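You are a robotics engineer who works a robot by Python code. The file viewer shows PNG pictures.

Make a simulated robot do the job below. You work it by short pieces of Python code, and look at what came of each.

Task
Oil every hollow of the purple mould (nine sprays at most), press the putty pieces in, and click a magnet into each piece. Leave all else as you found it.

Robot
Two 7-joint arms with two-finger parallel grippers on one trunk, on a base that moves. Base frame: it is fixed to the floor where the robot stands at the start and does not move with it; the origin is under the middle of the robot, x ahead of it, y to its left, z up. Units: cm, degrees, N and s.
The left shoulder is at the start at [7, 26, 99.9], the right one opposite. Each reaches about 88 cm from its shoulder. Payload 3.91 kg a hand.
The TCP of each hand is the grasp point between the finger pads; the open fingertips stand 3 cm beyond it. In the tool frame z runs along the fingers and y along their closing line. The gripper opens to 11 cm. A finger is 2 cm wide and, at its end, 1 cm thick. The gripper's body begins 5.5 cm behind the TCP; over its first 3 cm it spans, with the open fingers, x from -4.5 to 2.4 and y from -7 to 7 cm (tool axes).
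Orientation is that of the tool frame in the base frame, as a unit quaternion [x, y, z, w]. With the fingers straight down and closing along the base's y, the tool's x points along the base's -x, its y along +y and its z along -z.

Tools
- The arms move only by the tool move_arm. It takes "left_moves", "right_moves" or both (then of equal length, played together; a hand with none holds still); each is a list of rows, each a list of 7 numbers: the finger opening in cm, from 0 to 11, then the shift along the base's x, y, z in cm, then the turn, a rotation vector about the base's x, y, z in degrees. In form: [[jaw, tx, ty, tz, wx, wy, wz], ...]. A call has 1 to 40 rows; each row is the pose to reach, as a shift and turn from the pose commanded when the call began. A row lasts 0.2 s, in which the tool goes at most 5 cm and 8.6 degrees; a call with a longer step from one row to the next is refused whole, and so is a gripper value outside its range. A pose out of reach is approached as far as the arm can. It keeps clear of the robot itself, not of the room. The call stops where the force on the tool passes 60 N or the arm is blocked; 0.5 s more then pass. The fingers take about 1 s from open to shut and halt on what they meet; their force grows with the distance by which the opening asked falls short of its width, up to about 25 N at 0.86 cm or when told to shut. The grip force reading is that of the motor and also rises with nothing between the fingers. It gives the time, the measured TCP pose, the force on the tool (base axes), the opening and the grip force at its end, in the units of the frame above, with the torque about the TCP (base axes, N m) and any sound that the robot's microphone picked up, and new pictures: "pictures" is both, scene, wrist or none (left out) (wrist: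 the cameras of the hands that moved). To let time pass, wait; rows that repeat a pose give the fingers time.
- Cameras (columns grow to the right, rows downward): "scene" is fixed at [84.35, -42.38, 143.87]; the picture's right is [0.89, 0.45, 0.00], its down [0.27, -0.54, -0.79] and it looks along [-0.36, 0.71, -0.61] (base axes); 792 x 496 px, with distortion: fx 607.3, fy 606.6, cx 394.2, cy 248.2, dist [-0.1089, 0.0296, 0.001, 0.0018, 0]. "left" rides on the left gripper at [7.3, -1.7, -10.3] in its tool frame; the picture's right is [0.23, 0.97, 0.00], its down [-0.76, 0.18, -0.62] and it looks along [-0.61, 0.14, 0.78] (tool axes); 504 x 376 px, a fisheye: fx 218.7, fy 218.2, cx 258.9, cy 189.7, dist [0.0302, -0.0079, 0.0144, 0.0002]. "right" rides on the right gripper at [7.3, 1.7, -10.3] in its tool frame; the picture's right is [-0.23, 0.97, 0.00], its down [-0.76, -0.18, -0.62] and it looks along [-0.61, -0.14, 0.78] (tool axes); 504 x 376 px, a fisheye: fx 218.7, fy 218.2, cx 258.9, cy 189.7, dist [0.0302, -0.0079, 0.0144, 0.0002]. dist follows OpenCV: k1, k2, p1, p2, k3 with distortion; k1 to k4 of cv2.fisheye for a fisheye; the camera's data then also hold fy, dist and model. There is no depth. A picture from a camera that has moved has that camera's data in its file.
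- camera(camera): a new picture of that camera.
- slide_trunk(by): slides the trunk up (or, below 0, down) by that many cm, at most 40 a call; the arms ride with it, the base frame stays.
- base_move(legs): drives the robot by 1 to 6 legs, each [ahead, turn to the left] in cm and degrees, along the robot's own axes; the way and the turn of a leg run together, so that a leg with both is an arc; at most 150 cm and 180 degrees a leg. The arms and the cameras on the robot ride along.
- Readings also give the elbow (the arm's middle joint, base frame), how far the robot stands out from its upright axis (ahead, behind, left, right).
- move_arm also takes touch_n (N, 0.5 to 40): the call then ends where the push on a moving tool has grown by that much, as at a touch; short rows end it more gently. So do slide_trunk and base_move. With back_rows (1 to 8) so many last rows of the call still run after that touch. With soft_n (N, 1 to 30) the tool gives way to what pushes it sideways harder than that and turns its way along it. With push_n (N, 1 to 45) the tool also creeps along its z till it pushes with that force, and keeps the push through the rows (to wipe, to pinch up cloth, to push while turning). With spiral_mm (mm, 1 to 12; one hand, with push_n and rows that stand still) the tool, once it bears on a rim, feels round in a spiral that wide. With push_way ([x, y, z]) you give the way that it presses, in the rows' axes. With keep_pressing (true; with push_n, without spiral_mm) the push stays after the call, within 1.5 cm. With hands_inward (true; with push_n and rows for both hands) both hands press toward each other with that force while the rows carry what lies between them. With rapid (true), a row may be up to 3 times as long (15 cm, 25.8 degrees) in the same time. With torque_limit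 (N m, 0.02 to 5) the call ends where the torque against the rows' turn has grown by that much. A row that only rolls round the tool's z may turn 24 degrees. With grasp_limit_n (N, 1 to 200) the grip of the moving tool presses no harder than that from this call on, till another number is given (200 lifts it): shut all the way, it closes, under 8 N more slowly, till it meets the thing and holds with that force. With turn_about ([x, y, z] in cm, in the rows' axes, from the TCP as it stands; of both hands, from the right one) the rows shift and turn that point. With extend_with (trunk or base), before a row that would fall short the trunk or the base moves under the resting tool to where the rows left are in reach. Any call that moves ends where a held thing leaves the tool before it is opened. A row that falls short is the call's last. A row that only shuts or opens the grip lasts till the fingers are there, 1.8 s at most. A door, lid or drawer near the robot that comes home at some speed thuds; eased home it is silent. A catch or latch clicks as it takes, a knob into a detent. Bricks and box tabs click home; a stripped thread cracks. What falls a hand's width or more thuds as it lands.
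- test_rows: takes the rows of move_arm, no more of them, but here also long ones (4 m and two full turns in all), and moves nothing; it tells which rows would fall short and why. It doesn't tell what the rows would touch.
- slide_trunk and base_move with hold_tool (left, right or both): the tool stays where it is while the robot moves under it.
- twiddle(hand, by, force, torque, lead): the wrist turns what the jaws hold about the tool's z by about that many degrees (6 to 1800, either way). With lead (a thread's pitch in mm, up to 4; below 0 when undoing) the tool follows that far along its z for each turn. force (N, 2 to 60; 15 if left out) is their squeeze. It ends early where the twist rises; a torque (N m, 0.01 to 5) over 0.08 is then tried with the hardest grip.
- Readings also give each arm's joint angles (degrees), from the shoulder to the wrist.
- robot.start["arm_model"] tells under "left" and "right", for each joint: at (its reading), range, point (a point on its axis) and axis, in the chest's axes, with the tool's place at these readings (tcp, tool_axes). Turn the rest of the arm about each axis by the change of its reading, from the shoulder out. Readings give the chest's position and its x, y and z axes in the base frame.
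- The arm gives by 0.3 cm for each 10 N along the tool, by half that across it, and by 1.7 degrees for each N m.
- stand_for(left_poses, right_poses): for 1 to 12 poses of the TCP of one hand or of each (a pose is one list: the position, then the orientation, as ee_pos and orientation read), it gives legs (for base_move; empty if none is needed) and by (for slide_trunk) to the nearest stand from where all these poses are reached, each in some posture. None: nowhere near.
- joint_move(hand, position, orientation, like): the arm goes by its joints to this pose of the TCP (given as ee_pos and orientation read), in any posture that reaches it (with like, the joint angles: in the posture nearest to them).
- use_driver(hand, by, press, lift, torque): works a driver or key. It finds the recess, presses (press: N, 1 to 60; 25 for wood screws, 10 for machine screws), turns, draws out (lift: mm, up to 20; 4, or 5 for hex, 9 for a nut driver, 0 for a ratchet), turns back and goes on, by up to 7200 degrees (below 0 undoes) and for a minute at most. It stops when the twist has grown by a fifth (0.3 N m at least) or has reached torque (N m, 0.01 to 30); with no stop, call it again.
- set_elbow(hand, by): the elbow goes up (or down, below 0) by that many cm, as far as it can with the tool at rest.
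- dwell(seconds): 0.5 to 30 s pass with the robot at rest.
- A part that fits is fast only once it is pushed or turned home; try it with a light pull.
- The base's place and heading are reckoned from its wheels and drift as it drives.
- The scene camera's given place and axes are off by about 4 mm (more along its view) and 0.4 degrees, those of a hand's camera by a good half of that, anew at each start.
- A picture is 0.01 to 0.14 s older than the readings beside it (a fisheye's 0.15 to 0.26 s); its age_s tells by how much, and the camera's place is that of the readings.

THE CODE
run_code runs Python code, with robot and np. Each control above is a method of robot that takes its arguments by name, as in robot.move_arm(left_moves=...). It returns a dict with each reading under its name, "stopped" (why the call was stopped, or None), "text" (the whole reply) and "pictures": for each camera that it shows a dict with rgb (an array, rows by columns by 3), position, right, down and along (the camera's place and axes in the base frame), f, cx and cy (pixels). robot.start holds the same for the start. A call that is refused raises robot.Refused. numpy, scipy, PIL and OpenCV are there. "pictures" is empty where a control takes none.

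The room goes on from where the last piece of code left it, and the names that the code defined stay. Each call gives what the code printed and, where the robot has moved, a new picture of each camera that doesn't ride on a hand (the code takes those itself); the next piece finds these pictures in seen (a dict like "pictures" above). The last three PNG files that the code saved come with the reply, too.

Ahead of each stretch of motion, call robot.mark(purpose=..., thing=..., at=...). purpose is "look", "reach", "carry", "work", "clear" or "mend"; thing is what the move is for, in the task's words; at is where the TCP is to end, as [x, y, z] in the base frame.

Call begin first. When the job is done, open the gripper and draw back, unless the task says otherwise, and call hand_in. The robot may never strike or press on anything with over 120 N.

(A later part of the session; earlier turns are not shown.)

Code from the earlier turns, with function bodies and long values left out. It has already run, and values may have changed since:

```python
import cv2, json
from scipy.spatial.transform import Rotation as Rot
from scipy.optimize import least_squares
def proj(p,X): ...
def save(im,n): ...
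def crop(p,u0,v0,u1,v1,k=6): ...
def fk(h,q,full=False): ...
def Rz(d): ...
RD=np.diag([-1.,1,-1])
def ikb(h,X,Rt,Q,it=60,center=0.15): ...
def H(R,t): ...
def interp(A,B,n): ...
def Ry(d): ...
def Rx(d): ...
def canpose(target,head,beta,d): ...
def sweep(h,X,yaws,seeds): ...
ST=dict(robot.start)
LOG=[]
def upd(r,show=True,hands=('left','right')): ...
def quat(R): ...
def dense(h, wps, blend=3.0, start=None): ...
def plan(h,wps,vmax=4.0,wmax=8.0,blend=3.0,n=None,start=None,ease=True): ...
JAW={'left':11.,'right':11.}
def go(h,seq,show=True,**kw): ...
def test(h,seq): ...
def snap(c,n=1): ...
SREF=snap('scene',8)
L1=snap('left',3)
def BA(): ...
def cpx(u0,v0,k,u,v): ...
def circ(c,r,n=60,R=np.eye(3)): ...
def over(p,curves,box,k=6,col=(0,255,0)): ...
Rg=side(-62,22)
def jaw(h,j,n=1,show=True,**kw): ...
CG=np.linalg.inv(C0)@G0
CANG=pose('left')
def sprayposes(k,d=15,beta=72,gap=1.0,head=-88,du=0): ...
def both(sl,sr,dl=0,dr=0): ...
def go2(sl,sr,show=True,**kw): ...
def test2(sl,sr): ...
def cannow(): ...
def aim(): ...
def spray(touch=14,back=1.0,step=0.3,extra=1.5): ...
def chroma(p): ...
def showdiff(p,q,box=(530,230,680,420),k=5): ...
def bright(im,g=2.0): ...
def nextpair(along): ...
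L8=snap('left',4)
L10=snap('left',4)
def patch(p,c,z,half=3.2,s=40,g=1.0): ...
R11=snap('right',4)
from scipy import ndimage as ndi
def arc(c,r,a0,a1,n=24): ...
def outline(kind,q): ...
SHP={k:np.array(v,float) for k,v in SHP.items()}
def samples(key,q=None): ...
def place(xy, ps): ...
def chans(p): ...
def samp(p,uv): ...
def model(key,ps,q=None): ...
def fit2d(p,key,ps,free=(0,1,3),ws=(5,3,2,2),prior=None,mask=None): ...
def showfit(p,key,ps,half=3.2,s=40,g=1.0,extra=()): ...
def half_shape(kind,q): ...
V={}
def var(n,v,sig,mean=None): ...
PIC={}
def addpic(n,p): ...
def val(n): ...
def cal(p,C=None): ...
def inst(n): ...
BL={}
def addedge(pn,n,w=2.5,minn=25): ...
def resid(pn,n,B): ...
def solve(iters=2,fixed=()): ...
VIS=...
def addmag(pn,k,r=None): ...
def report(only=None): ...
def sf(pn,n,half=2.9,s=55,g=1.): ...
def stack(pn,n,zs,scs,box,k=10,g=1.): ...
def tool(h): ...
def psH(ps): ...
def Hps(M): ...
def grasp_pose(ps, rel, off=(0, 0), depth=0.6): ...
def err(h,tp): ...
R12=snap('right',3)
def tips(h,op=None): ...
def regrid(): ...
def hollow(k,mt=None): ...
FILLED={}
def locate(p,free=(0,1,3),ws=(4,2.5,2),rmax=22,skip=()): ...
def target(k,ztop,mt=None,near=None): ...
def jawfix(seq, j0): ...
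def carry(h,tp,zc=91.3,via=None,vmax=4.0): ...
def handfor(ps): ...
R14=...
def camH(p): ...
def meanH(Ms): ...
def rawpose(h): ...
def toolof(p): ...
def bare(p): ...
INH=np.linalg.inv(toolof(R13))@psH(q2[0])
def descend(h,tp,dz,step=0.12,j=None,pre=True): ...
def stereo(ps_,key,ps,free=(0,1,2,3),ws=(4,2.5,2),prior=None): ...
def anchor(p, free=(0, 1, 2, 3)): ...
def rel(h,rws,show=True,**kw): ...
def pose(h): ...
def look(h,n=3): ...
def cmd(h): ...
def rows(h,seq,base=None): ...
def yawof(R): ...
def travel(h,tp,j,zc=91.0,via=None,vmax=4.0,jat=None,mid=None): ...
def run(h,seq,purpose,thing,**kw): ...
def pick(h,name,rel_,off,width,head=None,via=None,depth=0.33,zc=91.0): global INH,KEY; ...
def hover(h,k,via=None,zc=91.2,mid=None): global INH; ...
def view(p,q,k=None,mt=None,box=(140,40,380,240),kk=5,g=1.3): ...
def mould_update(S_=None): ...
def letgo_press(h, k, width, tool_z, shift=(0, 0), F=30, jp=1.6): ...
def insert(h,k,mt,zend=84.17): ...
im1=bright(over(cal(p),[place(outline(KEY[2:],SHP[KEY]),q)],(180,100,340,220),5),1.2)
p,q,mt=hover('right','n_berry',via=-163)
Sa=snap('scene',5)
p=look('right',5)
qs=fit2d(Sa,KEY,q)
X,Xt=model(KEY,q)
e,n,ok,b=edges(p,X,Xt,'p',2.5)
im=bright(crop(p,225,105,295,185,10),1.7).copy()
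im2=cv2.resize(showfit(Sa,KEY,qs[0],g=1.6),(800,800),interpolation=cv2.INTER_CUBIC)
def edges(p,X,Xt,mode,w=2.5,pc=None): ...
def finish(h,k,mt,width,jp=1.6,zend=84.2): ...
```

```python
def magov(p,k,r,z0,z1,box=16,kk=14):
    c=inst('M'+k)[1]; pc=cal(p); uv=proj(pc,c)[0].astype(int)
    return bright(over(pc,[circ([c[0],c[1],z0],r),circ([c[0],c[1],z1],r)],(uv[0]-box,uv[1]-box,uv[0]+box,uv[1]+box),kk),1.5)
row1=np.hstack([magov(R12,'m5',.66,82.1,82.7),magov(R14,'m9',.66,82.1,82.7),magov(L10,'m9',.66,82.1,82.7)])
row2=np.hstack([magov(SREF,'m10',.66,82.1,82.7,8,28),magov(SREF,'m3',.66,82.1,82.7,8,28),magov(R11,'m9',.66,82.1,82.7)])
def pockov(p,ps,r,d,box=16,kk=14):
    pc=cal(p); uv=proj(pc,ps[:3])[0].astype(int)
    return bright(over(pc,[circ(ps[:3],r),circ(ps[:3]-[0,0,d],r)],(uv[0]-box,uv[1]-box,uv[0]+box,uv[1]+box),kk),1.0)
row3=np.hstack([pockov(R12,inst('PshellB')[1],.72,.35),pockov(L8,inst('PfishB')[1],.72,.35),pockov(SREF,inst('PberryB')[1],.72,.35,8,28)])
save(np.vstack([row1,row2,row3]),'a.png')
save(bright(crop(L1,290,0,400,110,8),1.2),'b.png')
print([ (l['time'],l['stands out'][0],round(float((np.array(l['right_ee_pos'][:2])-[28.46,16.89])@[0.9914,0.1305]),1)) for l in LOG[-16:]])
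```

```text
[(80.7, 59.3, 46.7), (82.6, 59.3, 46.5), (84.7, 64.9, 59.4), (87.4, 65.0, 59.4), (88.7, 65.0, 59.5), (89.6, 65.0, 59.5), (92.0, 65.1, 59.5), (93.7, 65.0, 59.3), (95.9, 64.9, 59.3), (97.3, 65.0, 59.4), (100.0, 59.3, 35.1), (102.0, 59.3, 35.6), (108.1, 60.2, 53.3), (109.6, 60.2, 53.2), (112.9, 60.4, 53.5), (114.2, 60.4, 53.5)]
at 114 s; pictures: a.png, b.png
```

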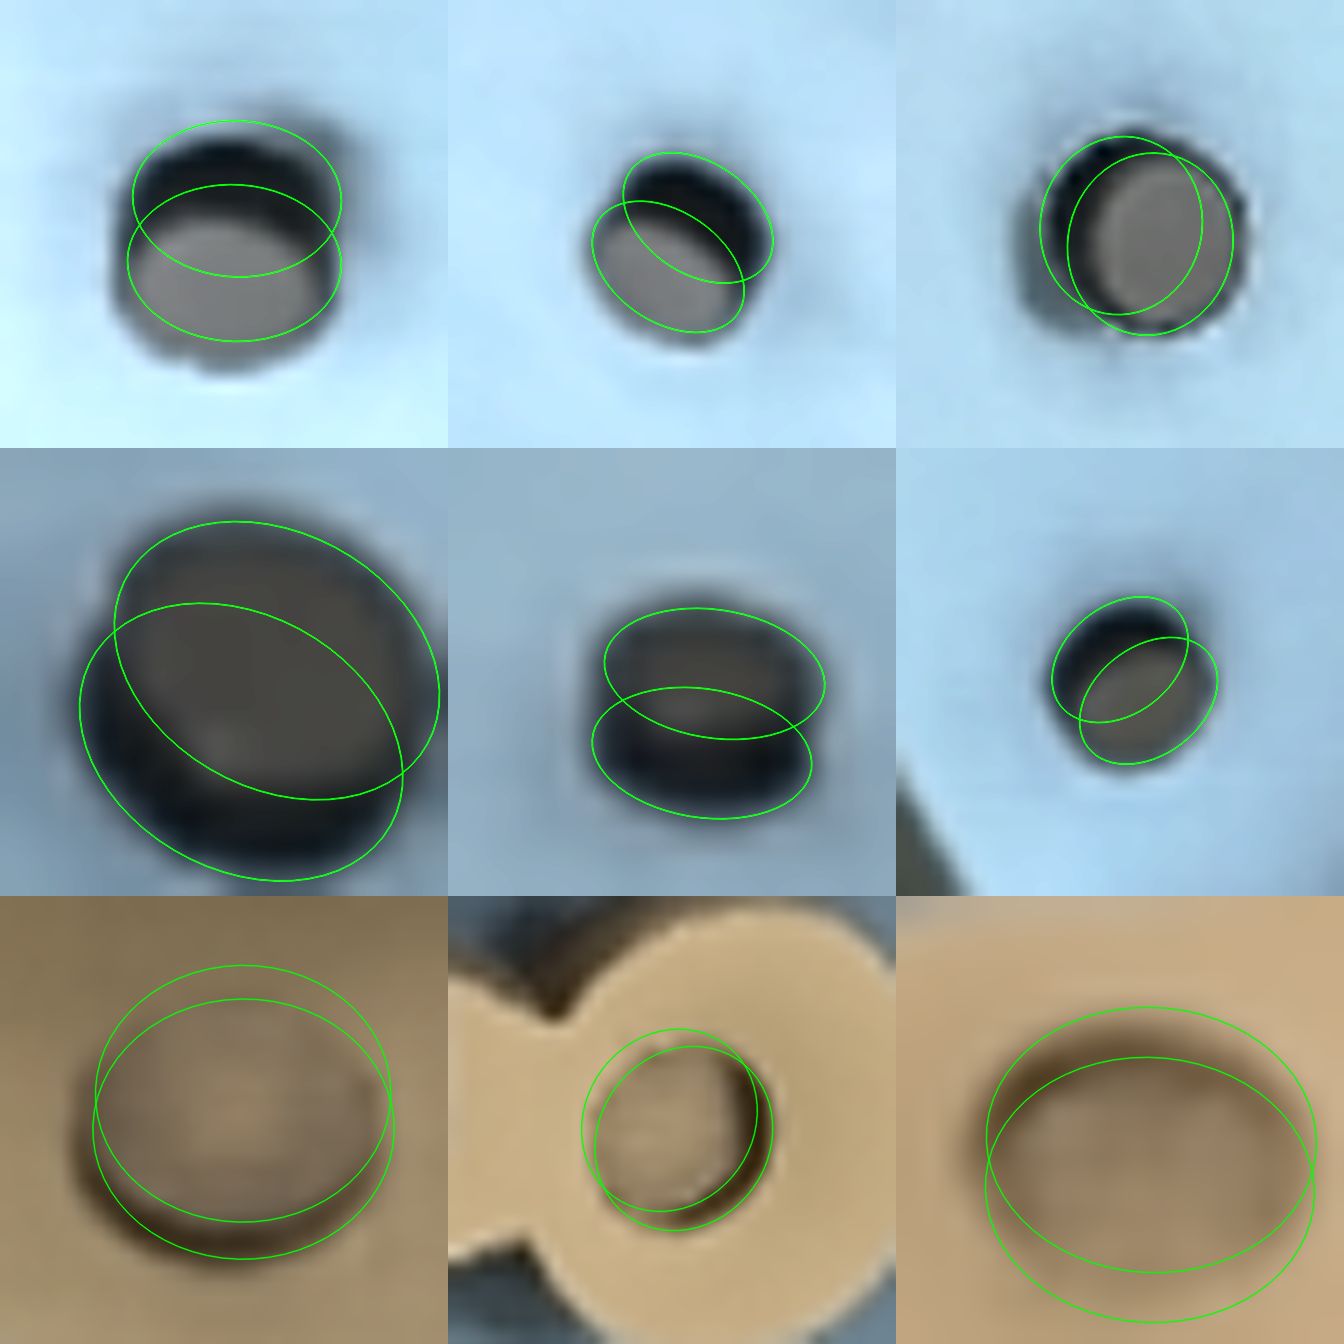

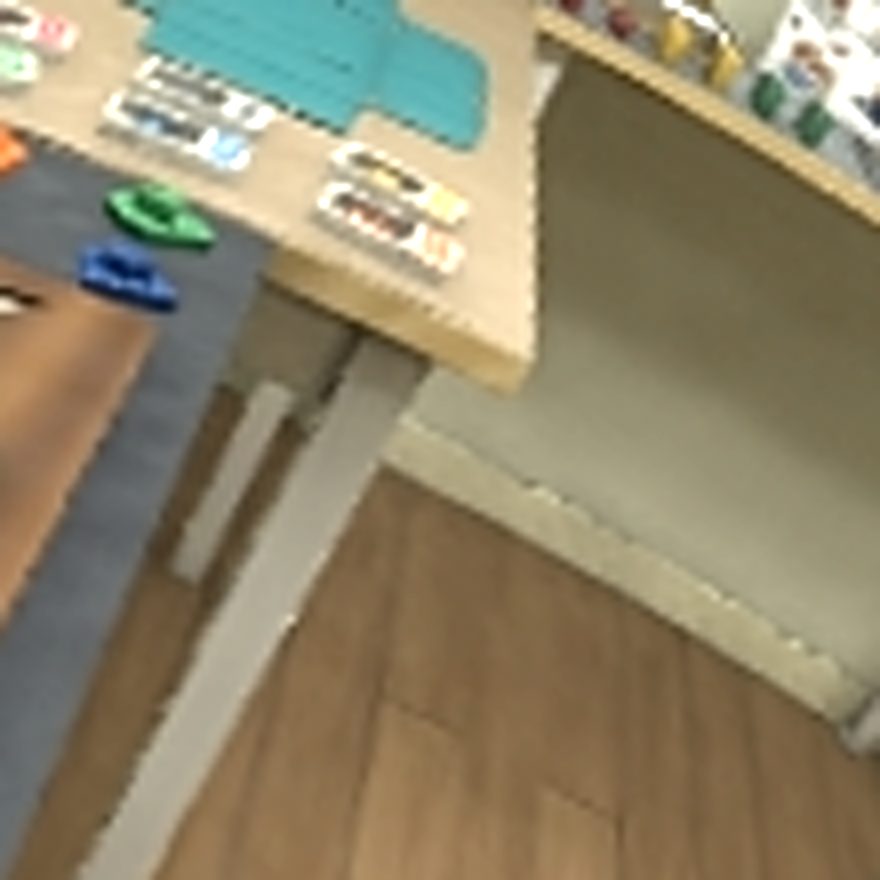

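```python
var('mg',[0.69,0.65],[.1,.15])
def magpts(pc,c,mg,spec=None,n=28):
    if spec is None:
        d=pc['position']-c; a0=np.arctan2(d[1],d[0]); t=a0+(np.arange(n)+.5)*2*np.pi/n; top=np.cos(t-a0)<0
        keep=np.abs(np.cos(t-a0))>0.1; spec=(t[keep],top[keep])
    t,top=spec
    X=c+np.c_[mg[0]*np.cos(t),mg[0]*np.sin(t),np.where(top,.5,-.5)*mg[1]]
    return X,np.c_[-np.sin(t),np.cos(t),0*t],spec
def medges(p,X,Xt,w,pc,table=True):
    u=proj(pc,X); t=proj(pc,X+0.02*Xt)-u; t/=np.linalg.norm(t,axis=1)[:,None]; n=np.c_[-t[:,1],t[:,0]]
    out=proj(pc,X+0.02*np.cross(Xt,[0,0,1.]))-u; n*=np.sign((out*n).sum(1))[:,None]
    s=np.arange(-w-1.5,w+1.51,0.25); v=samp(p,u[:,None]+s[None,:,None]*n[:,None])
    ch=v[...,2] if table else v[...,0]
    g=ndi.gaussian_filter1d(ch,1.6,axis=1,order=1)*4; k=g[:,6:-6].argmax(1)+6; ar=np.arange(len(X))
    a_,b_,c_=g[ar,k-1],g[ar,k],g[ar,k+1]; d=s[k]+0.25*np.clip(0.5*(a_-c_)/np.minimum(a_-2*b_+c_,-1e-6),-1,1)
    vo=v[ar,k+6]; ok=(k>6)&(k<len(s)-7)&(b_>5)
    if table: ok&=(vo[:,2]>vo[:,0]*1.12)
    return u+d[:,None]*n,n,ok,b_
def addmagedge(pn,k,w=2):
    p=PIC[pn]; pc=cal(p); c=inst('M'+k)[1]; npx=p['f']*0.7/np.linalg.norm(c-pc['position'])
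    X,Xt,spec=magpts(pc,c,val('mg'),n=int(np.clip(npx*4,8,32))//4*4); e,n,ok,b=medges(p,X,Xt,min(w,npx*0.6),pc)
    if ok.sum()>=0.6*len(ok): BL[(pn,'M'+k)]=(e[ok],n[ok],(spec[0][ok],spec[1][ok]))
_inst0=inst
def inst(n):
    a,b,c=_inst0(n); return (a,b,c+['mg']) if n[0]=='M' else (a,b,c)
def resid(pn,n,B):
    pc=cal(PIC[pn]); key,ps,deps=inst(n)
    if key is None:
        if len(B)==1: return (proj(pc,ps)[0]-B[0])/0.4
        return ((proj(pc,magpts(pc,ps,val('mg'),B[2])[0])-B[0])*B[1]).sum(1)/1.0*2
    xy=samples(key,val(key))[0][B[2]]; return ((proj(pc,place(xy,ps))-B[0])*B[1]).sum(1)/0.6
for pn,p_ in PIC.items():
    if p_['cam']!='scene': V['N'+pn][2][:]=[.06]*3+[.08]*3
old={n:val(n).copy() for n in V}
MO_=[(a,n[1:]) for (a,n) in BL if n[0]=='M']
for w in (3,2,2):
    for a,k in MO_: addmagedge(a,k,w)
    for pn,ns in VIS.items():
        for n in ns: addedge(pn,n,2)
    solve(2)
print([ (a,n) for (a,n),B in BL.items() if len(B)==1])
for pn in PIC: print(pn,val('N'+pn),np.round(np.median(np.abs(np.concatenate([resid(a,n,B) for (a,n),B in BL.items() if a==pn])))*.6*1.48,2))
for n in ['scene','drift','left','right','zp','zh','zm','mh','mg','Hf_shell','Hn_shell','Mm10','PheartB']: print(n,val(n),val(n)-old[n])
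row1=np.hstack([magov(R12,'m5',val('mg')[0],val('zm')[0]-val('mg')[1]/2,val('zm')[0]+val('mg')[1]/2),magov(R14,'m9',val('mg')[0],val('zm')[0]-val('mg')[1]/2,val('zm')[0]+val('mg')[1]/2),magov(L10,'m9',val('mg')[0],val('zm')[0]-val('mg')[1]/2,val('zm')[0]+val('mg')[1]/2)])
row3=np.hstack([pockov(R12,inst('PshellB')[1],.72,.35),pockov(L8,inst('PfishB')[1],.72,.35),pockov(SREF,inst('PberryB')[1],.72,.35,8,28)])
save(np.vstack([row1,row3]),'a.png')
```

```text
[]
SREF [ 0.  0. -0.  0. -0. -0.] 0.15
S11 [-0. -0.  0. -0.  0.  0.] 0.19
L0 [ 0.01  0.05 -0.04  0.05 -0.02 -0.01] 0.17
R0 [ 0.02 -0.02  0.03 -0.02  0.03  0.02] 0.27
L1 [ 0.03  0.03  0.04 -0.01 -0.06  0.07] 0.17
R1 [ 0.03 -0.01 -0.   -0.01 -0.05 -0.02] 0.25
L2 [-0.01  0.   -0.    0.    0.01  0.  ] 0.19
R2 [-0.03  0.   -0.05 -0.01  0.    0.03] 0.28
L5 [ 0.05 -0.   -0.   -0.03  0.01 -0.04] 0.2
R5 [-0.08 -0.02 -0.03  0.    0.1  -0.04] 0.22
L7 [ 0.03 -0.03  0.01 -0.03  0.01 -0.02] 0.19
L8 [-0.04 -0.02 -0.    0.    0.01  0.01] 0.17
L9 [-0.04  0.01  0.02  0.03 -0.   -0.  ] 0.15
L10 [-0.05 -0.03 -0.   -0.01  0.02 -0.01] 0.16
R10 [ 0.05  0.03  0.03  0.05 -0.08  0.  ] 0.24
R11 [ 0.08 -0.01 -0.02  0.01 -0.09  0.02] 0.19
R12 [-0.   -0.03  0.1  -0.05  0.01 -0.  ] 0.32
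R14 [-0.08  0.06 -0.06  0.06  0.09  0.  ] 0.18
scene [-0.08 -0.16 -0.06  0.18 -0.   -0.31] [-0.09 -0.03  0.04  0.01 -0.05 -0.01]
drift [0.65 0.34 0.32] [0.02 0.   0.03]
left [-0.02  0.08  0.43  0.1  -0.21  0.06] [ 0.01  0.   -0.01  0.02  0.04 -0.04]
right [-0.13  0.06  0.05  0.2   0.02  0.18] [-0.   -0.    0.02 -0.01 -0.   -0.01]
zp [83.87] [0.03]
zh [83.68] [0.03]
zm [82.52] [0.12]
mh [0.31] [-0.03]
mg [0.68 0.63] [-0.01 -0.02]
Hf_shell [87.29 22.16] [-0.01  0.01]
Hn_shell [78.4  38.21] [-0.01  0.01]
Mm10 [91.71  5.12] [-0.04 -0.01]
PheartB [81.1  56.7  64.75] [-0.01  0.01 -0.01]
at 114 s; pictures: a.png
```

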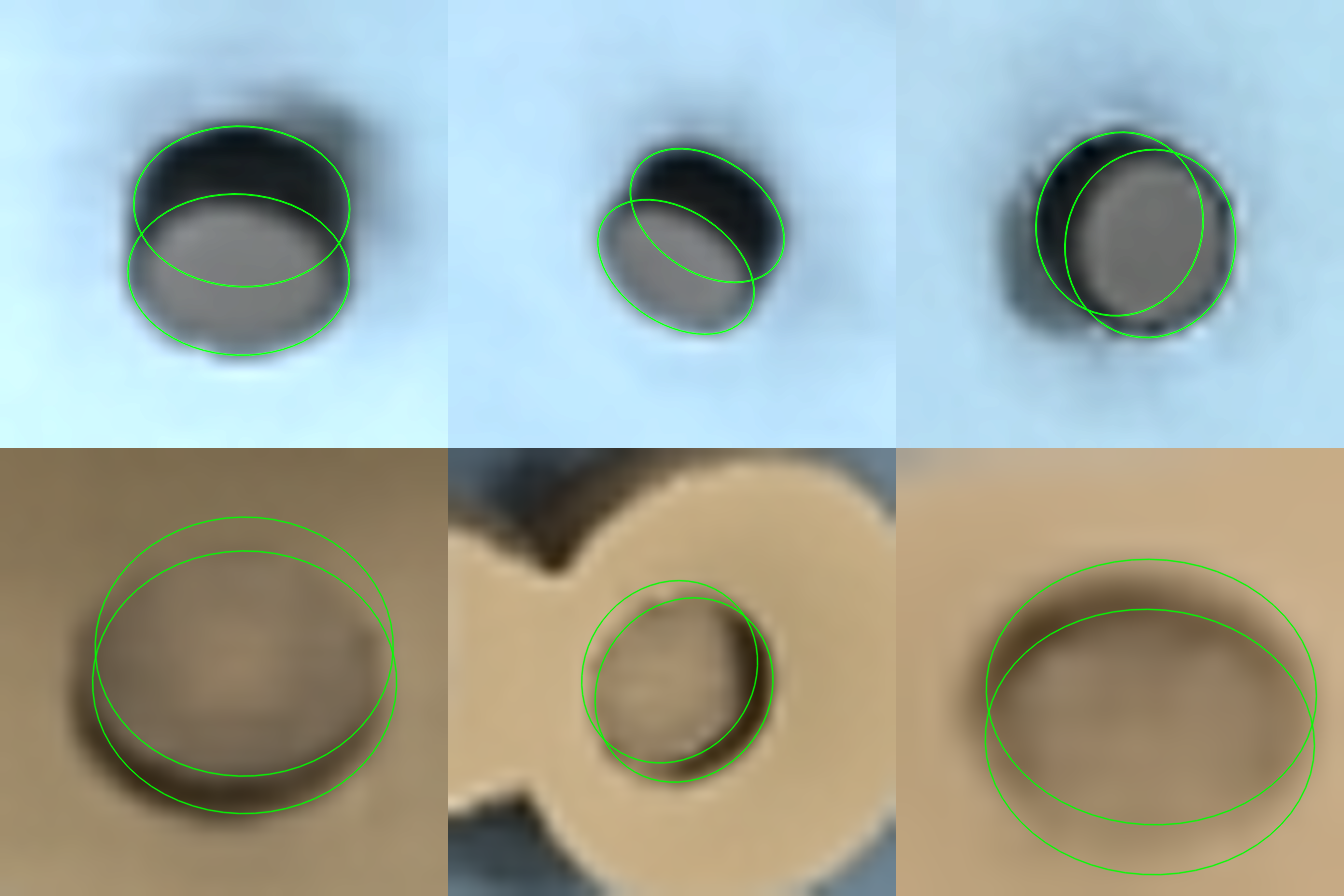

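```python
ZP=float(val('zp')[0]); ZH=float(val('zh')[0]); ZM=float(val('zm')[0]); MG=val('mg').copy(); HG=regrid(); ZS=84.09
def fitmag(p,c,table=True,ws=(5,3,2),free=(0,1),gripR=None):
    c=np.array(c,float); pc=cal(p); free=list(free); c0=c.copy()
    for w in ws:
        X,Xt,spec=magpts(pc,c,MG,n=40); e,n,ok,b=medges(p,X,Xt,w,pc,table)
        if gripR is not None: ok&=np.abs((X-c)@gripR[:,1])<0.52
        if ok.sum()<6: return c,0,9
        def f(x):
            q=c.copy(); q[free]=x; return np.r_[((proj(pc,magpts(pc,q,MG,spec)[0])-e)*n).sum(1)[ok],(x-c0[free])*0.3]
        s=least_squares(f,c[free],loss='cauchy',f_scale=0.4); c[free]=s.x
    return c,int(ok.sum()),round(float(np.median(np.abs(s.fun))*1.48),2)
def magcurves(c): return [circ(c+[0,0,s*MG[1]/2],MG[0]) for s in (1,-1)]
def zoom(p,c,curves,box=30,kk=8,g=1.4):
    pc=cal(p); uv=proj(pc,c)[0].astype(int); return bright(over(pc,curves,(uv[0]-box,uv[1]-box,uv[0]+box,uv[1]+box),kk),g)
MIN={}
def pickmag(h,k,yaw,tilt=0,depth=0.27,via=None,zc=90.5,mid=None):
    c=inst('M'+k)[1]; R=Rz(yaw)@Ry(-tilt)@RD; jo=2.8
    gp=lambda c:c+[0,0,MG[1]/2-depth]-3*R[:,2]
    run(h,travel(h,(gp(c)+[0,0,1.2],R),jo,via=via,zc=zc,mid=mid),'reach','magnet')
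    p=look(h); q=fitmag(p,c); print('seen',q,'d',q[0]-c); im=zoom(p,c,magcurves(q[0]))
    assert q[1]>15 and np.abs(q[0]-c).max()<0.45
    g=gp(q[0]); p0=pose(h)[0]
    go(h,[(g+[0,0,(p0[2]-g[2])*s],R,jo) for s in (0.5,0.12,0)]+[(g,R,0.)])
    p=look(h); G=tool(h); q=fitmag(p,q[0],gripR=G[:3,:3]); MIN[h]=(np.linalg.inv(G)@np.r_[q[0],1])[:3]
    print('gripped',q,'in hand',MIN[h],'grip depth',round(3-MIN[h][2]+MG[1]/2,2),'err',err(h,(g,R)))
    return np.hstack([im,zoom(p,q[0],magcurves(q[0]))])
im=pickmag('right','m10',8,5,depth=0.3,via=-92); save(im,'a.png'); print(ST['stands out'])
```

```text
[83.3  27.34 10.23  2.95  5.78  0.06 -0.12  0.01 -0.11] 0.015450357769726253
t 117.8 stopped: None {"right joints allow a turn about the tool's z of": [240.0, -330.0]}
  right [91.41, 5.0, 86.74] F [0.7, 0.2, -0.2] open 2.75 0.1 q [68.1, 17.0, -91.0, 56.6, -68.2, -16.4, 126.5]
seen (array([91.64,  5.11, 82.52]), 33, 0.18) d [-0.06 -0.01  0.  ]
t 119.5 stopped: None {"right joints allow a turn about the tool's z of": [240.0, -330.0]}
  right [91.13, 5.19, 85.87] F [0.1, -0.7, 1.2] open 0.01 19.7 q [67.2, 17.1, -91.1, 56.4, -66.6, -16.5, 125.4]
gripped (array([91.62,  4.63, 82.52]), 8, 0.13) in hand [ 0.   -0.56  3.34] grip depth -0.02 err [-0.14  0.05  0.33  0.31 -0.15  0.28]
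[65.1, 28.4, 62.5, 41.2]
at 120 s; pictures: scene, a.png
```

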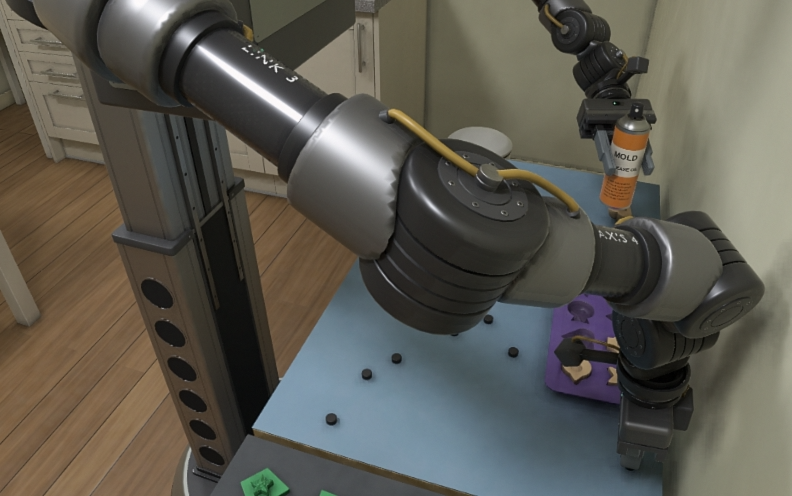

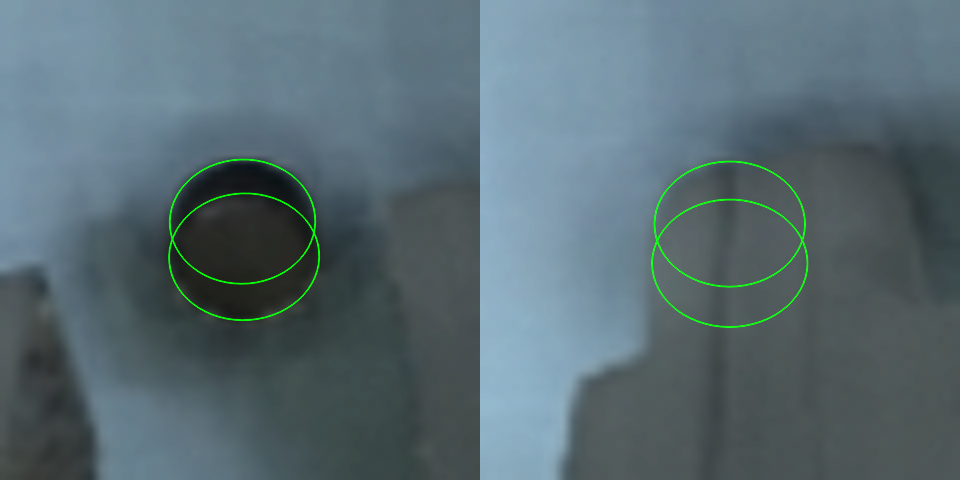

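```python
Sa=snap('scene',5); c=inst('Mm10')[1]
print(fitmag(Sa,c),pose('right')[0],rawpose('right')[0],toolof(snap('right'))[:3,3])
for l in LOG[-3:]:
    q=np.array(l['right_joint angles']); x,R=fk('right',q); A=np.array(l['chest axes']).T
    print(l['time'],l['right_ee_pos'],np.round(A@x+l['chest position'],2),l['chest position'],l['trunk travel left (down, up)'],l['right_moment'],l['stands out'])
save(np.hstack([zoom(Sa,c,magcurves(c)+tips('right'),20,14),zoom(SREF,c,magcurves(c),20,14)]),'a.png')
save(bright(crop(snap('right',2),0,0,504,376,2),1.3),'b.png')
```

```text
(array([91.66,  5.17, 82.52]), 14, 0.14) [91.25  5.12 85.85] [91.13  5.19 85.87] [91.33  5.08 85.83]
114.2 [82.59, 15.65, 86.97] [82.66 15.63 87.09] [28.33, 16.84, 134.79] [-85.8, 8.2] [-0.13, 0.3, 0.01] [60.4, 28.4, 62.4, 34.8]
117.8 [91.41, 5.0, 86.74] [91.3   4.93 86.66] [28.56, 16.85, 134.7] [-85.8, 8.2] [0.01, 0.07, 0.02] [65.5, 28.4, 62.5, 41.2]
119.5 [91.13, 5.19, 85.87] [91.15  5.05 85.82] [28.56, 16.86, 134.7] [-85.8, 8.2] [0.0, 0.0, -0.03] [65.1, 28.4, 62.5, 41.2]
at 120 s; pictures: a.png, b.png
```

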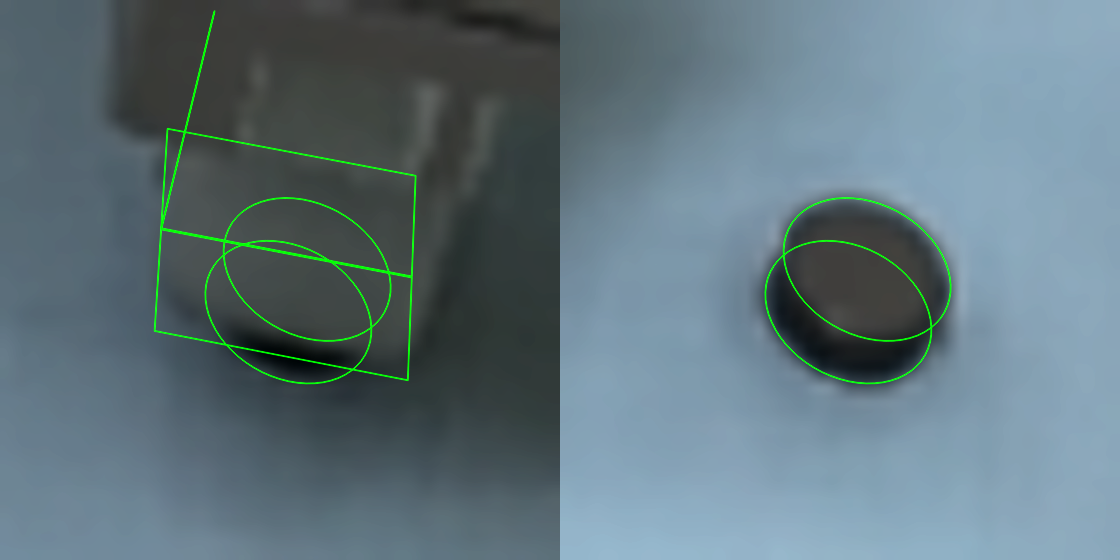

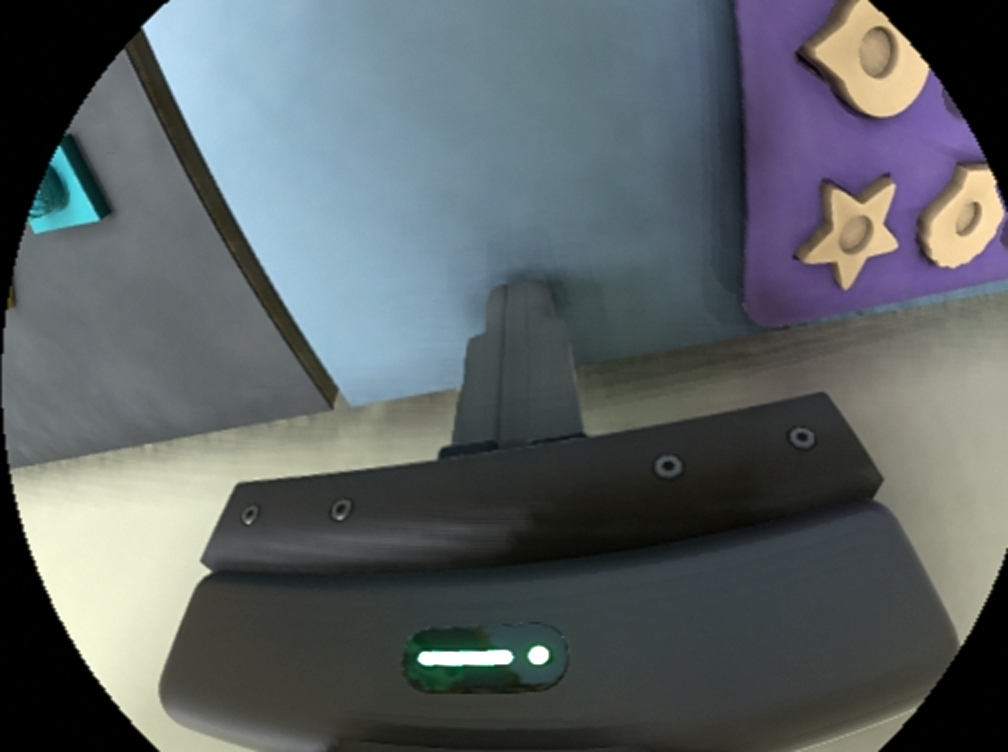

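```python
c=np.array([91.67,5.13,ZM]); R=Rz(8)@Ry(-5)@RD; g=c+[0,0,MG[1]/2-0.32]-3*R[:,2]
robot.mark(purpose='mend',thing='magnet',at=[float(x) for x in g])
p0,R0=pose('right')
go('right',[(p0,R0,2.8),(g+[0,0,0.1],R,2.8),(g,R,2.8)]); print(err('right',(g,R)))
p=look('right'); q=fitmag(p,c); print(q,fitmag(p,c,free=(0,1,2)))
save(zoom(p,c,magcurves(q[0])+tips('right'),40,8),'a.png')
```

```text
t 120.8 stopped: None {"right joints allow a turn about the tool's z of": [240.0, -330.0]}
  right [91.4, 5.04, 85.52] F [0.4, -0.4, -0.3] open 2.81 0.1 q [67.0, 16.4, -91.3, 55.0, -66.3, -16.6, 125.2]
[-0.07 -0.08 -0.07 -0.13 -0.19 -0.15]
(array([91.51,  5.16, 82.52]), 35, 0.3) (array([91.7 ,  5.15, 82.22]), 34, 0.17)
at 121 s; pictures: scene, a.png
```

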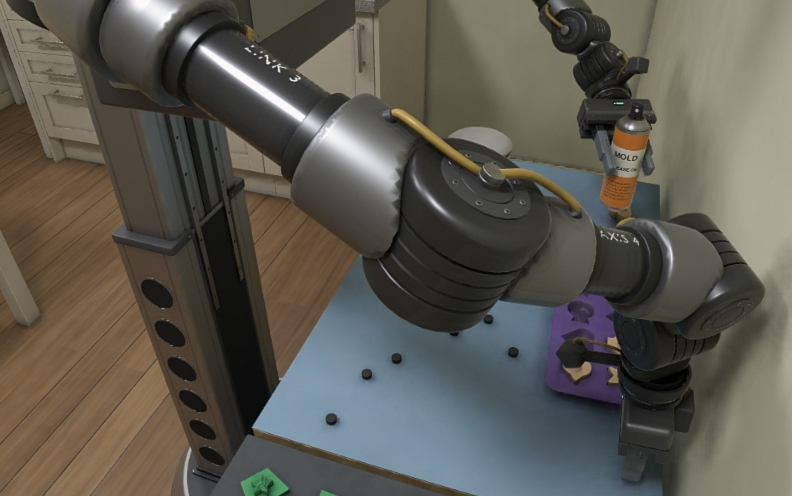

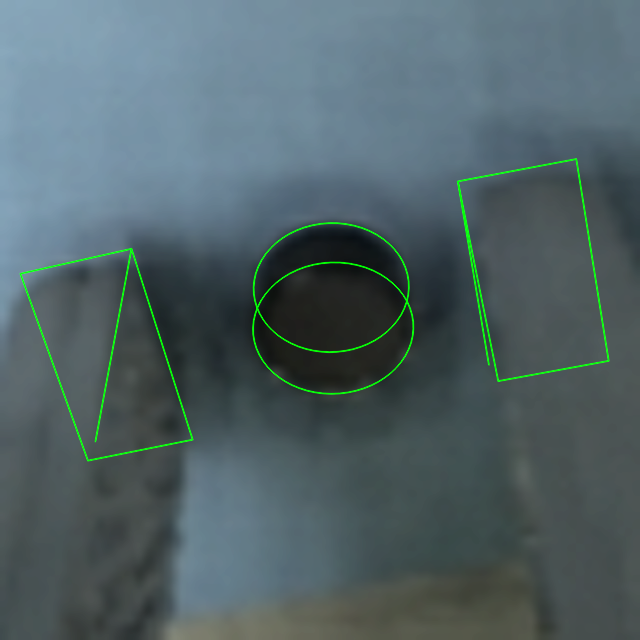

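```python
jaw('right',0.)
p=look('right',4); G=tool('right'); q=fitmag(p,c,gripR=G[:3,:3]); MIN['right']=(np.linalg.inv(G)@np.r_[q[0],1])[:3]
print(q,'in hand',MIN['right'],'grip depth',3-MIN['right'][2]+MG[1]/2,pose('right')[0])
Pm10=p
save(zoom(p,c,magcurves(q[0])+tips('right'),30,12,1.8),'a.png')
```

```text
t 121.8 stopped: None {"right joints allow a turn about the tool's z of": [240.0, -330.0]}
  right [91.43, 5.17, 85.48] F [0.9, -0.1, -0.8] open 1.27 25.0 q [67.0, 16.1, -91.4, 54.4, -66.5, -16.4, 125.1]
(array([91.6 ,  5.22, 82.52]), 17, 0.24) in hand [0.01 0.05 2.88] grip depth 0.4303174217648265 [91.36  5.15 85.39]
at 122 s; pictures: scene, a.png
```

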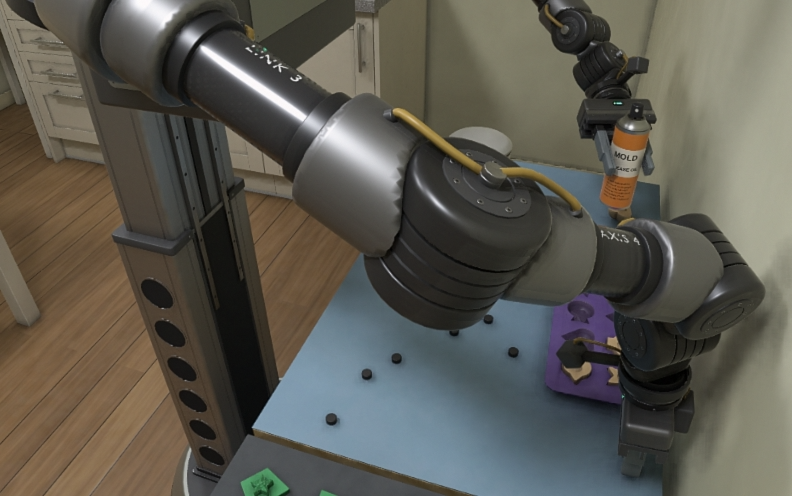

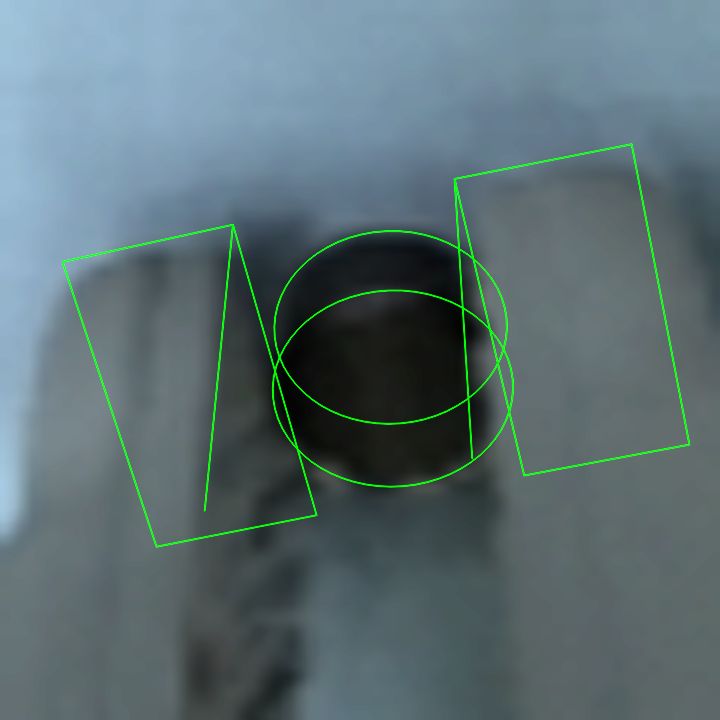

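```python
CH=np.array([28.52,16.8,134.75]); CR=Rz(7.58)
def armpts(h,X,R,q=None):
    q=ST[h+'_joint angles'] if q is None else q
    Q,e,mg,pts=ikb(h,(CR.T@(X-CH))[None],(CR.T@R)[None],np.array([q],float),it=40)
    P_=pts[0]@CR.T+CH; return Q[0],e[0],mg[0],np.vstack([P_[[1,3,4,5]],X])
def occl(P_,targets):
    cam=cal(SREF)['position']; pts=np.vstack([np.linspace(a,b,12) for a,b in zip(P_[:-1],P_[1:])]); out=[]
    for t in targets:
        d=(t-cam)/np.linalg.norm(t-cam); v=pts-cam; out.append(np.linalg.norm(v-np.outer(v@d,d),axis=1).min())
    return np.round(out,0)
tg=[hollow(k)[:3] for k in ('n_shell','n_heart','n_berry')]+[inst('P'+k)[1][:3] for k in ('fishB','shellA','heartA')]
for X in [(74,-8,95),(66,-6,95),(60,-4,95),(70,-16,95),(60,-16,95),(54,-10,95)]:
    q,e,mg,P_=armpts('right',np.array(X,float),Rz(50)@Ry(-5)@RD); print(X,np.round(q),round(mg),occl(P_,tg),np.round(P_[1]))
```

```text
(74, -8, 95) [  79.   50. -104.  119.  -68.  -19.  113.] 16 [ 8. 10. 10.  4.  0.  6.] [ 68. -32. 129.]
(66, -6, 95) [  79.   47. -112.  134.  -69.  -29.  130.] 10 [14. 15. 15. 11.  3. 12.] [ 69. -30. 128.]
(60, -4, 95) [  82.   36. -124.  144.  -67.  -39.  149.] 0 [11. 11. 12.  8.  3. 10.] [ 73. -24. 129.]
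(70, -16, 95) [ 72.  66. -98. 124. -68. -21. 102.] 16 [13. 13. 13.  9.  4. 12.] [ 60. -39. 129.]
(60, -16, 95) [  65.   71. -100.  141.  -68.  -33.  111.] 3 [21. 21. 22. 17. 11. 20.] [ 57. -41. 128.]
(54, -10, 95) [ 45.  59. -81. 144. -84. -36. 127.] 0 [22. 22. 23. 18. 10. 20.] [ 59. -36. 119.]
at 122 s; pictures: none, as the robot has not moved
```

```python
p0,R0=pose('right'); Rw=Rz(45)@Ry(-5)@RD
sr=plan('right',[(p0+[-0.6,0,4.5],R0,0),([66,-10,94],Rw,0)],blend=3)
Pc=np.array([85.81,4.33,90.42]); Rc=Rg
sl=plan('left',[(Pc+[-0.6,6,6],Rc,0),(Pc+[0,0,3.5],Rc,0),(Pc+[0,0,0.9],Rc,0)],blend=4)
sl,sr=both(sl,sr,1,0); tt=test2(sl,sr); print(tt,len(sl))
for (p,R,j),(p2,_,_) in zip(sl,sr):
    Cc=H(R,p)@np.linalg.inv(CG); bb=Cc[:3,3]-16.4*Cc[:3,2]; print(np.round(bb[1:],1),round(np.linalg.norm((p-p2)[:2])),end='|')
if 'every row is' in tt:
    robot.mark(purpose='carry',thing='spray can back to its place',at=list(Pc))
    go2(sl,sr)
    r=go('left',[(Pc+[0,0,z],Rc,0) for z in (0.55,0.3,0.12,-0.05,-0.2,-0.35)],touch_n=4)
    print(pose('left')[0],err('left',CANG))
```

```text
every row is in reach 14
[46.9 90.8] 43|[45.  90.7] 42|[41.2 90.4] 39|[37.3 90.2] 37|[33.5 89.9] 35|[29.7 89.6] 34|[25.9 89.4] 33|[22.1 89.1] 32|[18.3 88.8] 32|[14.4 88.6] 31|[10.6 88.1] 28|[ 7.  86.9] 26|[ 4.2 84.5] 24|[ 4.2 83.2] 24|t 125.1 stopped: None {"left joints allow a turn about the tool's z of": [90.0, -150.0], "right joints allow a turn about the tool's z of": [40.0, -290.0]}
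  left [85.48, 4.11, 91.49] F [-0.4, -0.4, -2.0] open 4.94 25.1 q [50.6, -1.3, -92.7, 60.4, -2.3, -1.0, -125.3]
  right [66.09, -9.98, 94.02] F [-0.6, -1.0, 0.2] open 1.27 25.0 q [70.1, 56.3, -101.2, 132.0, -71.3, -29.2, 124.0]
t 127.0 stopped: stopped in row 6 (left hand): the force on the tool changed by as much as was asked; the commanded pose now lies on the row's line, as far along as the tool got {"left joints allow a turn about the tool's z of": [90.0, -150.0]}
  left [86.05, 4.55, 90.37] F [0.1, -0.2, 0.5] open 4.94 24.5 q [50.1, -2.1, -92.9, 56.9, -1.9, 1.7, -125.6]
[86.05  4.47 90.4 ] [ 0.25  0.06  0.01 -0.17 -0.12  0.39]
at 127 s; pictures: scene
```

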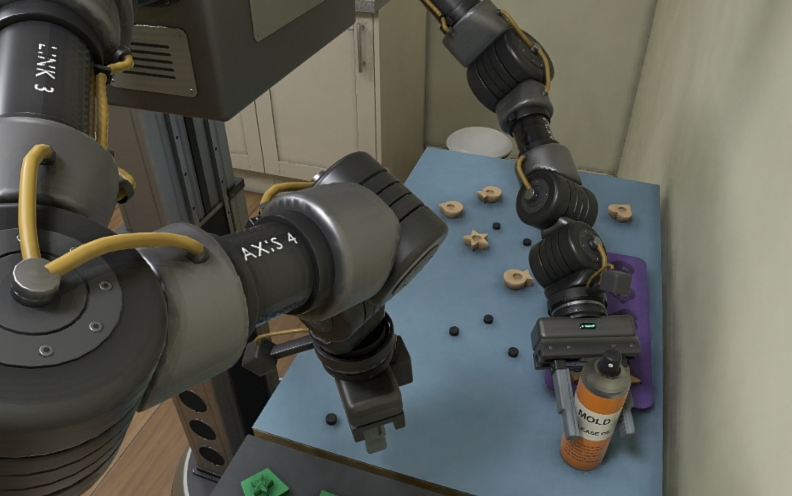

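```python
def travel(h,tp,j,zc=91.0,via=None,vmax=4.0,jat=None,mid=None,pre=None):
    p,R=cmd(h); j0=JAW[h]; start=(p,R,j0); wp=[]
    if pre is not None: wp=[(pre,R,j0)]; p=np.array(pre)
    rv=Rot.from_matrix(tp[1]@R.T).as_rotvec()
    if via is not None:
        dy=(yawof(tp[1])-yawof(R)-via+180)%360-180+via; rest=Rot.from_matrix(tp[1]@(Rz(dy)@R).T).as_rotvec()
        Ri=lambda s:Rot.from_rotvec(rest*s).as_matrix()@Rz(dy*s)@R
    else: Ri=lambda s:Rot.from_rotvec(rv*s).as_matrix()@R
    a=np.r_[p[:2],max(zc,p[2]+0.5)]; b=np.r_[tp[0][:2],max(zc,tp[0][2]+0.5)]
    m=(a+b)/2+[0,0,0.7] if mid is None else np.array(mid,float)
    if pre is None: wp=[(a,Ri(0.04),j0)]
    seq=plan(h,wp+[(m,Ri(0.52),j0),(b,Ri(0.98),j0),(tp[0],tp[1],j0)],blend=3.0,vmax=vmax,start=start)
    q=seq[-2]; seq=seq[:-1]+[(tp[0]+(q[0]-tp[0])*0.2,tp[1],j0),(tp[0],tp[1],j0),(tp[0],tp[1],j0)]
    k=2 if jat is None else jat
    return [(a_,b_,j0 if i<k else j) for i,(a_,b_,c_) in enumerate(seq)]
def lower_to(h,g,R,jo,tol=0.14):
    p0=pose(h)[0]
    go(h,[(g+[0,0,(p0[2]-g[2])*s],R,jo) for s in (0.45,0.1,0)],show=False); e=err(h,(g,R)); print('at grasp, err',e)
    if abs(e[2])>tol: go(h,[(g,R,jo)],show=False); print('  trimmed',err(h,(g,R)))
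def pick(h,name,rel_,off,width,head=None,via=None,depth=0.38,zc=91.0,**kw):
    global INH,KEY
    KEY,ps,_=inst('P'+name); thing=name[:-1].replace('berry','drop')+' putty piece'
    if head is not None: ps[3]+=72*np.round((head-ps[3])/72)
    gp=grasp_pose(ps,rel_,off,depth); jo=width+1.5
    run(h,travel(h,(gp[0]+[0,0,1.2],gp[1]),jo,via=via,zc=zc,**kw),'reach',thing)
    p=look(h); q=fit2d(p,KEY,ps); print('seen',q,'d',q[0]-ps)
    assert q[1]>25 and np.abs(q[0]-ps)[:2].max()<0.5
    gp=grasp_pose(np.r_[q[0][:3],(q[0][3]+ps[3])/2],rel_,off,depth); lower_to(h,gp[0],gp[1],jo,0.17)
    jaw(h,0.)
    p=look(h); q=fit2d(p,KEY,q[0]); INH=np.linalg.inv(tool(h))@psH(q[0]); print('gripped',q,'in hand',INH[:3,3])
    save(bright(over(cal(p),[place(outline(KEY[2:],SHP[KEY]),q[0])],(180,100,340,220),5),1.2),'a.png')
    assert abs(ST[h+'_opening']-width)<0.45
    return p,q[0]
robot.mark(purpose='clear',thing='spray can',at=list(Pc-8*Rg[:,2]))
jaw('left',8.0)
Sa=snap('scene',3)
p,q=pick('left','heartA',180,(-0.85,0),4.46,via=102,zc=92,pre=Pc-9.5*Rg[:,2],mid=(76,29,95),jat=6)
print(mould_update()[1:])
```

```text
t 127.7 stopped: None {"left joints allow a turn about the tool's z of": [90.0, -150.0]}
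  left [86.01, 4.43, 90.44] F [-0.5, -0.2, -0.4] open 8.02 0.2 q [50.1, -2.0, -92.9, 57.1, -1.9, 1.7, -125.7]
t 132.2 stopped: None {"left joints allow a turn about the tool's z of": [190.0, -170.0]}
  left [70.4, 48.76, 87.58] F [0.8, 0.9, -0.2] open 5.92 0.1 q [68.2, 36.7, -99.2, 98.1, -69.7, -20.1, 2.0]
seen (array([71.12, 49.63, 83.87, 40.65]), 65, 1.1390571527478774) d [0.05 0.27 0.   0.21]
at grasp, err [ 0.12  0.08  0.08  0.22  0.2  -0.1 ]
t 134.4 stopped: None {"left joints allow a turn about the tool's z of": [180.0, -170.0]}
  left [70.52, 49.15, 86.62] F [0.5, -0.3, -0.1] open 4.32 25.0 q [67.3, 36.3, -99.6, 95.8, -68.6, -20.3, 0.0]
gripped (array([71.12, 49.59, 83.87, 40.14]), 61, 0.27839751770128573) in hand [0.64 0.   2.67]
(array([0.  , 0.06, 0.  , 0.18]), 463, 0.19)
at 134 s; pictures: scene, a.png
```

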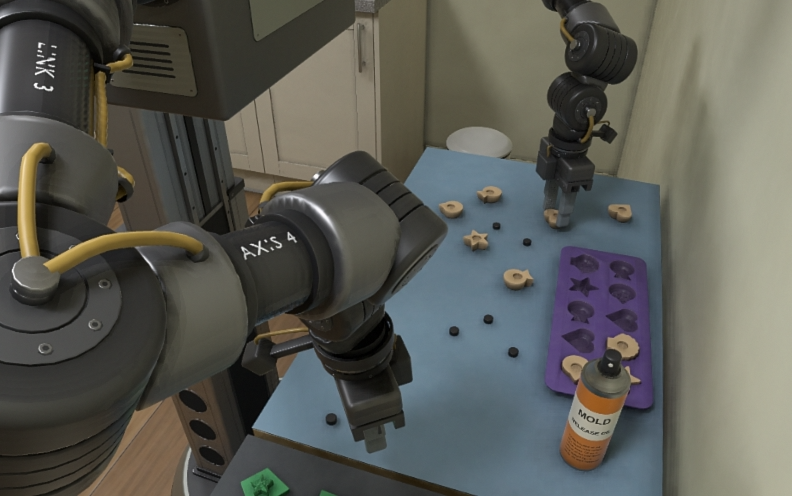

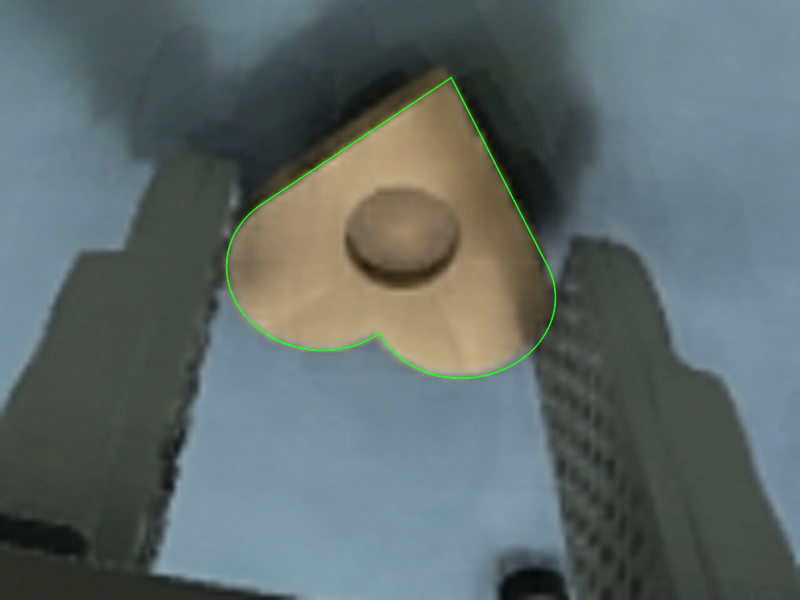

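```python
def hover(h,k,via=None,zc=91.2,mid=None):
    global INH
    near=Hps(tool(h)@INH)[3]+(via or 0)
    tp=handfor(target(k,86.1,near=near))
    run(h,travel(h,tp,JAW[h],via=via,zc=zc,mid=mid),'carry',k[2:].replace('berry','drop')+' putty piece')
    p=look(h); pe=Hps(tool(h)@INH); q=fit2d(p,KEY,pe); q4=fit2d(p,KEY,pe,free=(0,1,2,3))
    mt=locate(p,(0,1,2,3)); print('piece',q,'shift in hand',q[0]-pe,'with z',q4[0]-pe); print('mould',mt)
    INH=np.linalg.inv(tool(h))@psH(q[0])
    Sa=snap('scene',3); a=anchor(p); pa=Hps(toolof(a)@INH); st=stereo([a,Sa],KEY,pa); print('stereo',st[0]-pa,st[1:])
    save(view(p,q[0],mt=mt[0]),'b.png')
    return p,q[0],mt[0]
def letgo_press(h,k,width,tool_z,shift=(0,0),F=30,jp=1.6,gap=0.8):
    dz=ZS+3+0.5-tool_z; sx,sy=shift; jo=width+gap
    rel(h,[[jo,0,0,0],[jo,0,0,dz*0.55],[jo,sx,sy,dz],[jp,sx,sy,dz]],show=False)
    r=rel(h,[[jp,0,0,-0.35]]+[[jp,0,0,-0.6]]*5,push_n=F); print('mean force',r.get(h+'_mean force'))
    FILLED[k]=True
    S_,mt,n,e=mould_update(); p=look(h); print('tool z',pose(h)[0][2],'mould',mt,n,e)
    return p,S_
def finish(h,k,mt,jp=1.6,zend=84.22,gap=0.8):
    width=ST[h+'_opening']+0.1
    p,a,pe,tg=insert(h,k,mt,zend)
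    im=bright(crop(p,195,95,325,205,5),1.4)
    if pe[2]>84.47 or np.abs(pe[:2]-tg[:2]).max()>0.3:
        print('NOT SEATED'); save(im,'c.png'); return False
    ctr=place(np.array([[-0.3 if k[2:] in('heart','fish','berry') else 0,0]]),tg)[0]
    sh=(ctr[:2]-toolof(a)[:2,3])
    p,Sa=letgo_press(h,k,width,toolof(a)[2,3],shift=sh,jp=jp,gap=gap)
    uv=proj(cal(Sa),tg[:3])[0].astype(int)
    save(np.hstack([im,bright(crop(p,195,95,325,205,5),1.4),bright(crop(Sa,uv[0]-28,uv[1]-30,uv[0]+28,uv[1]+25,10),1.4)]),'c.png'); return True
p,q,mt=hover('left','n_heart',via=150)
```

```text
t 139.1 stopped: None {"left joints allow a turn about the tool's z of": [360.0, -30.0]}
  left [81.82, 21.18, 88.75] F [-0.2, 0.4, -1.2] open 4.32 24.8 q [71.1, -10.3, -99.0, 49.0, -73.6, -10.4, 152.4]
piece (array([  81.12,   21.06,   86.02, -169.14,    0.29,    0.1 ]), 49, 0.2786855379733341) shift in hand [ 0.01 -0.08  0.    0.44  0.    0.  ] with z [ 0.12  0.   -0.2   0.14  0.    0.  ]
mould (array([-0.2 ,  0.12, -0.23,  0.16]), {'n_star': 67, 'f_heart': 21, 'n_fish': 57, 'n_heart': 37}, 0.19)
stereo [ 0.04  0.03 -0.08 -0.1   0.    0.  ] ([51, 21], 0.25)
at 139 s; pictures: scene, b.png
```

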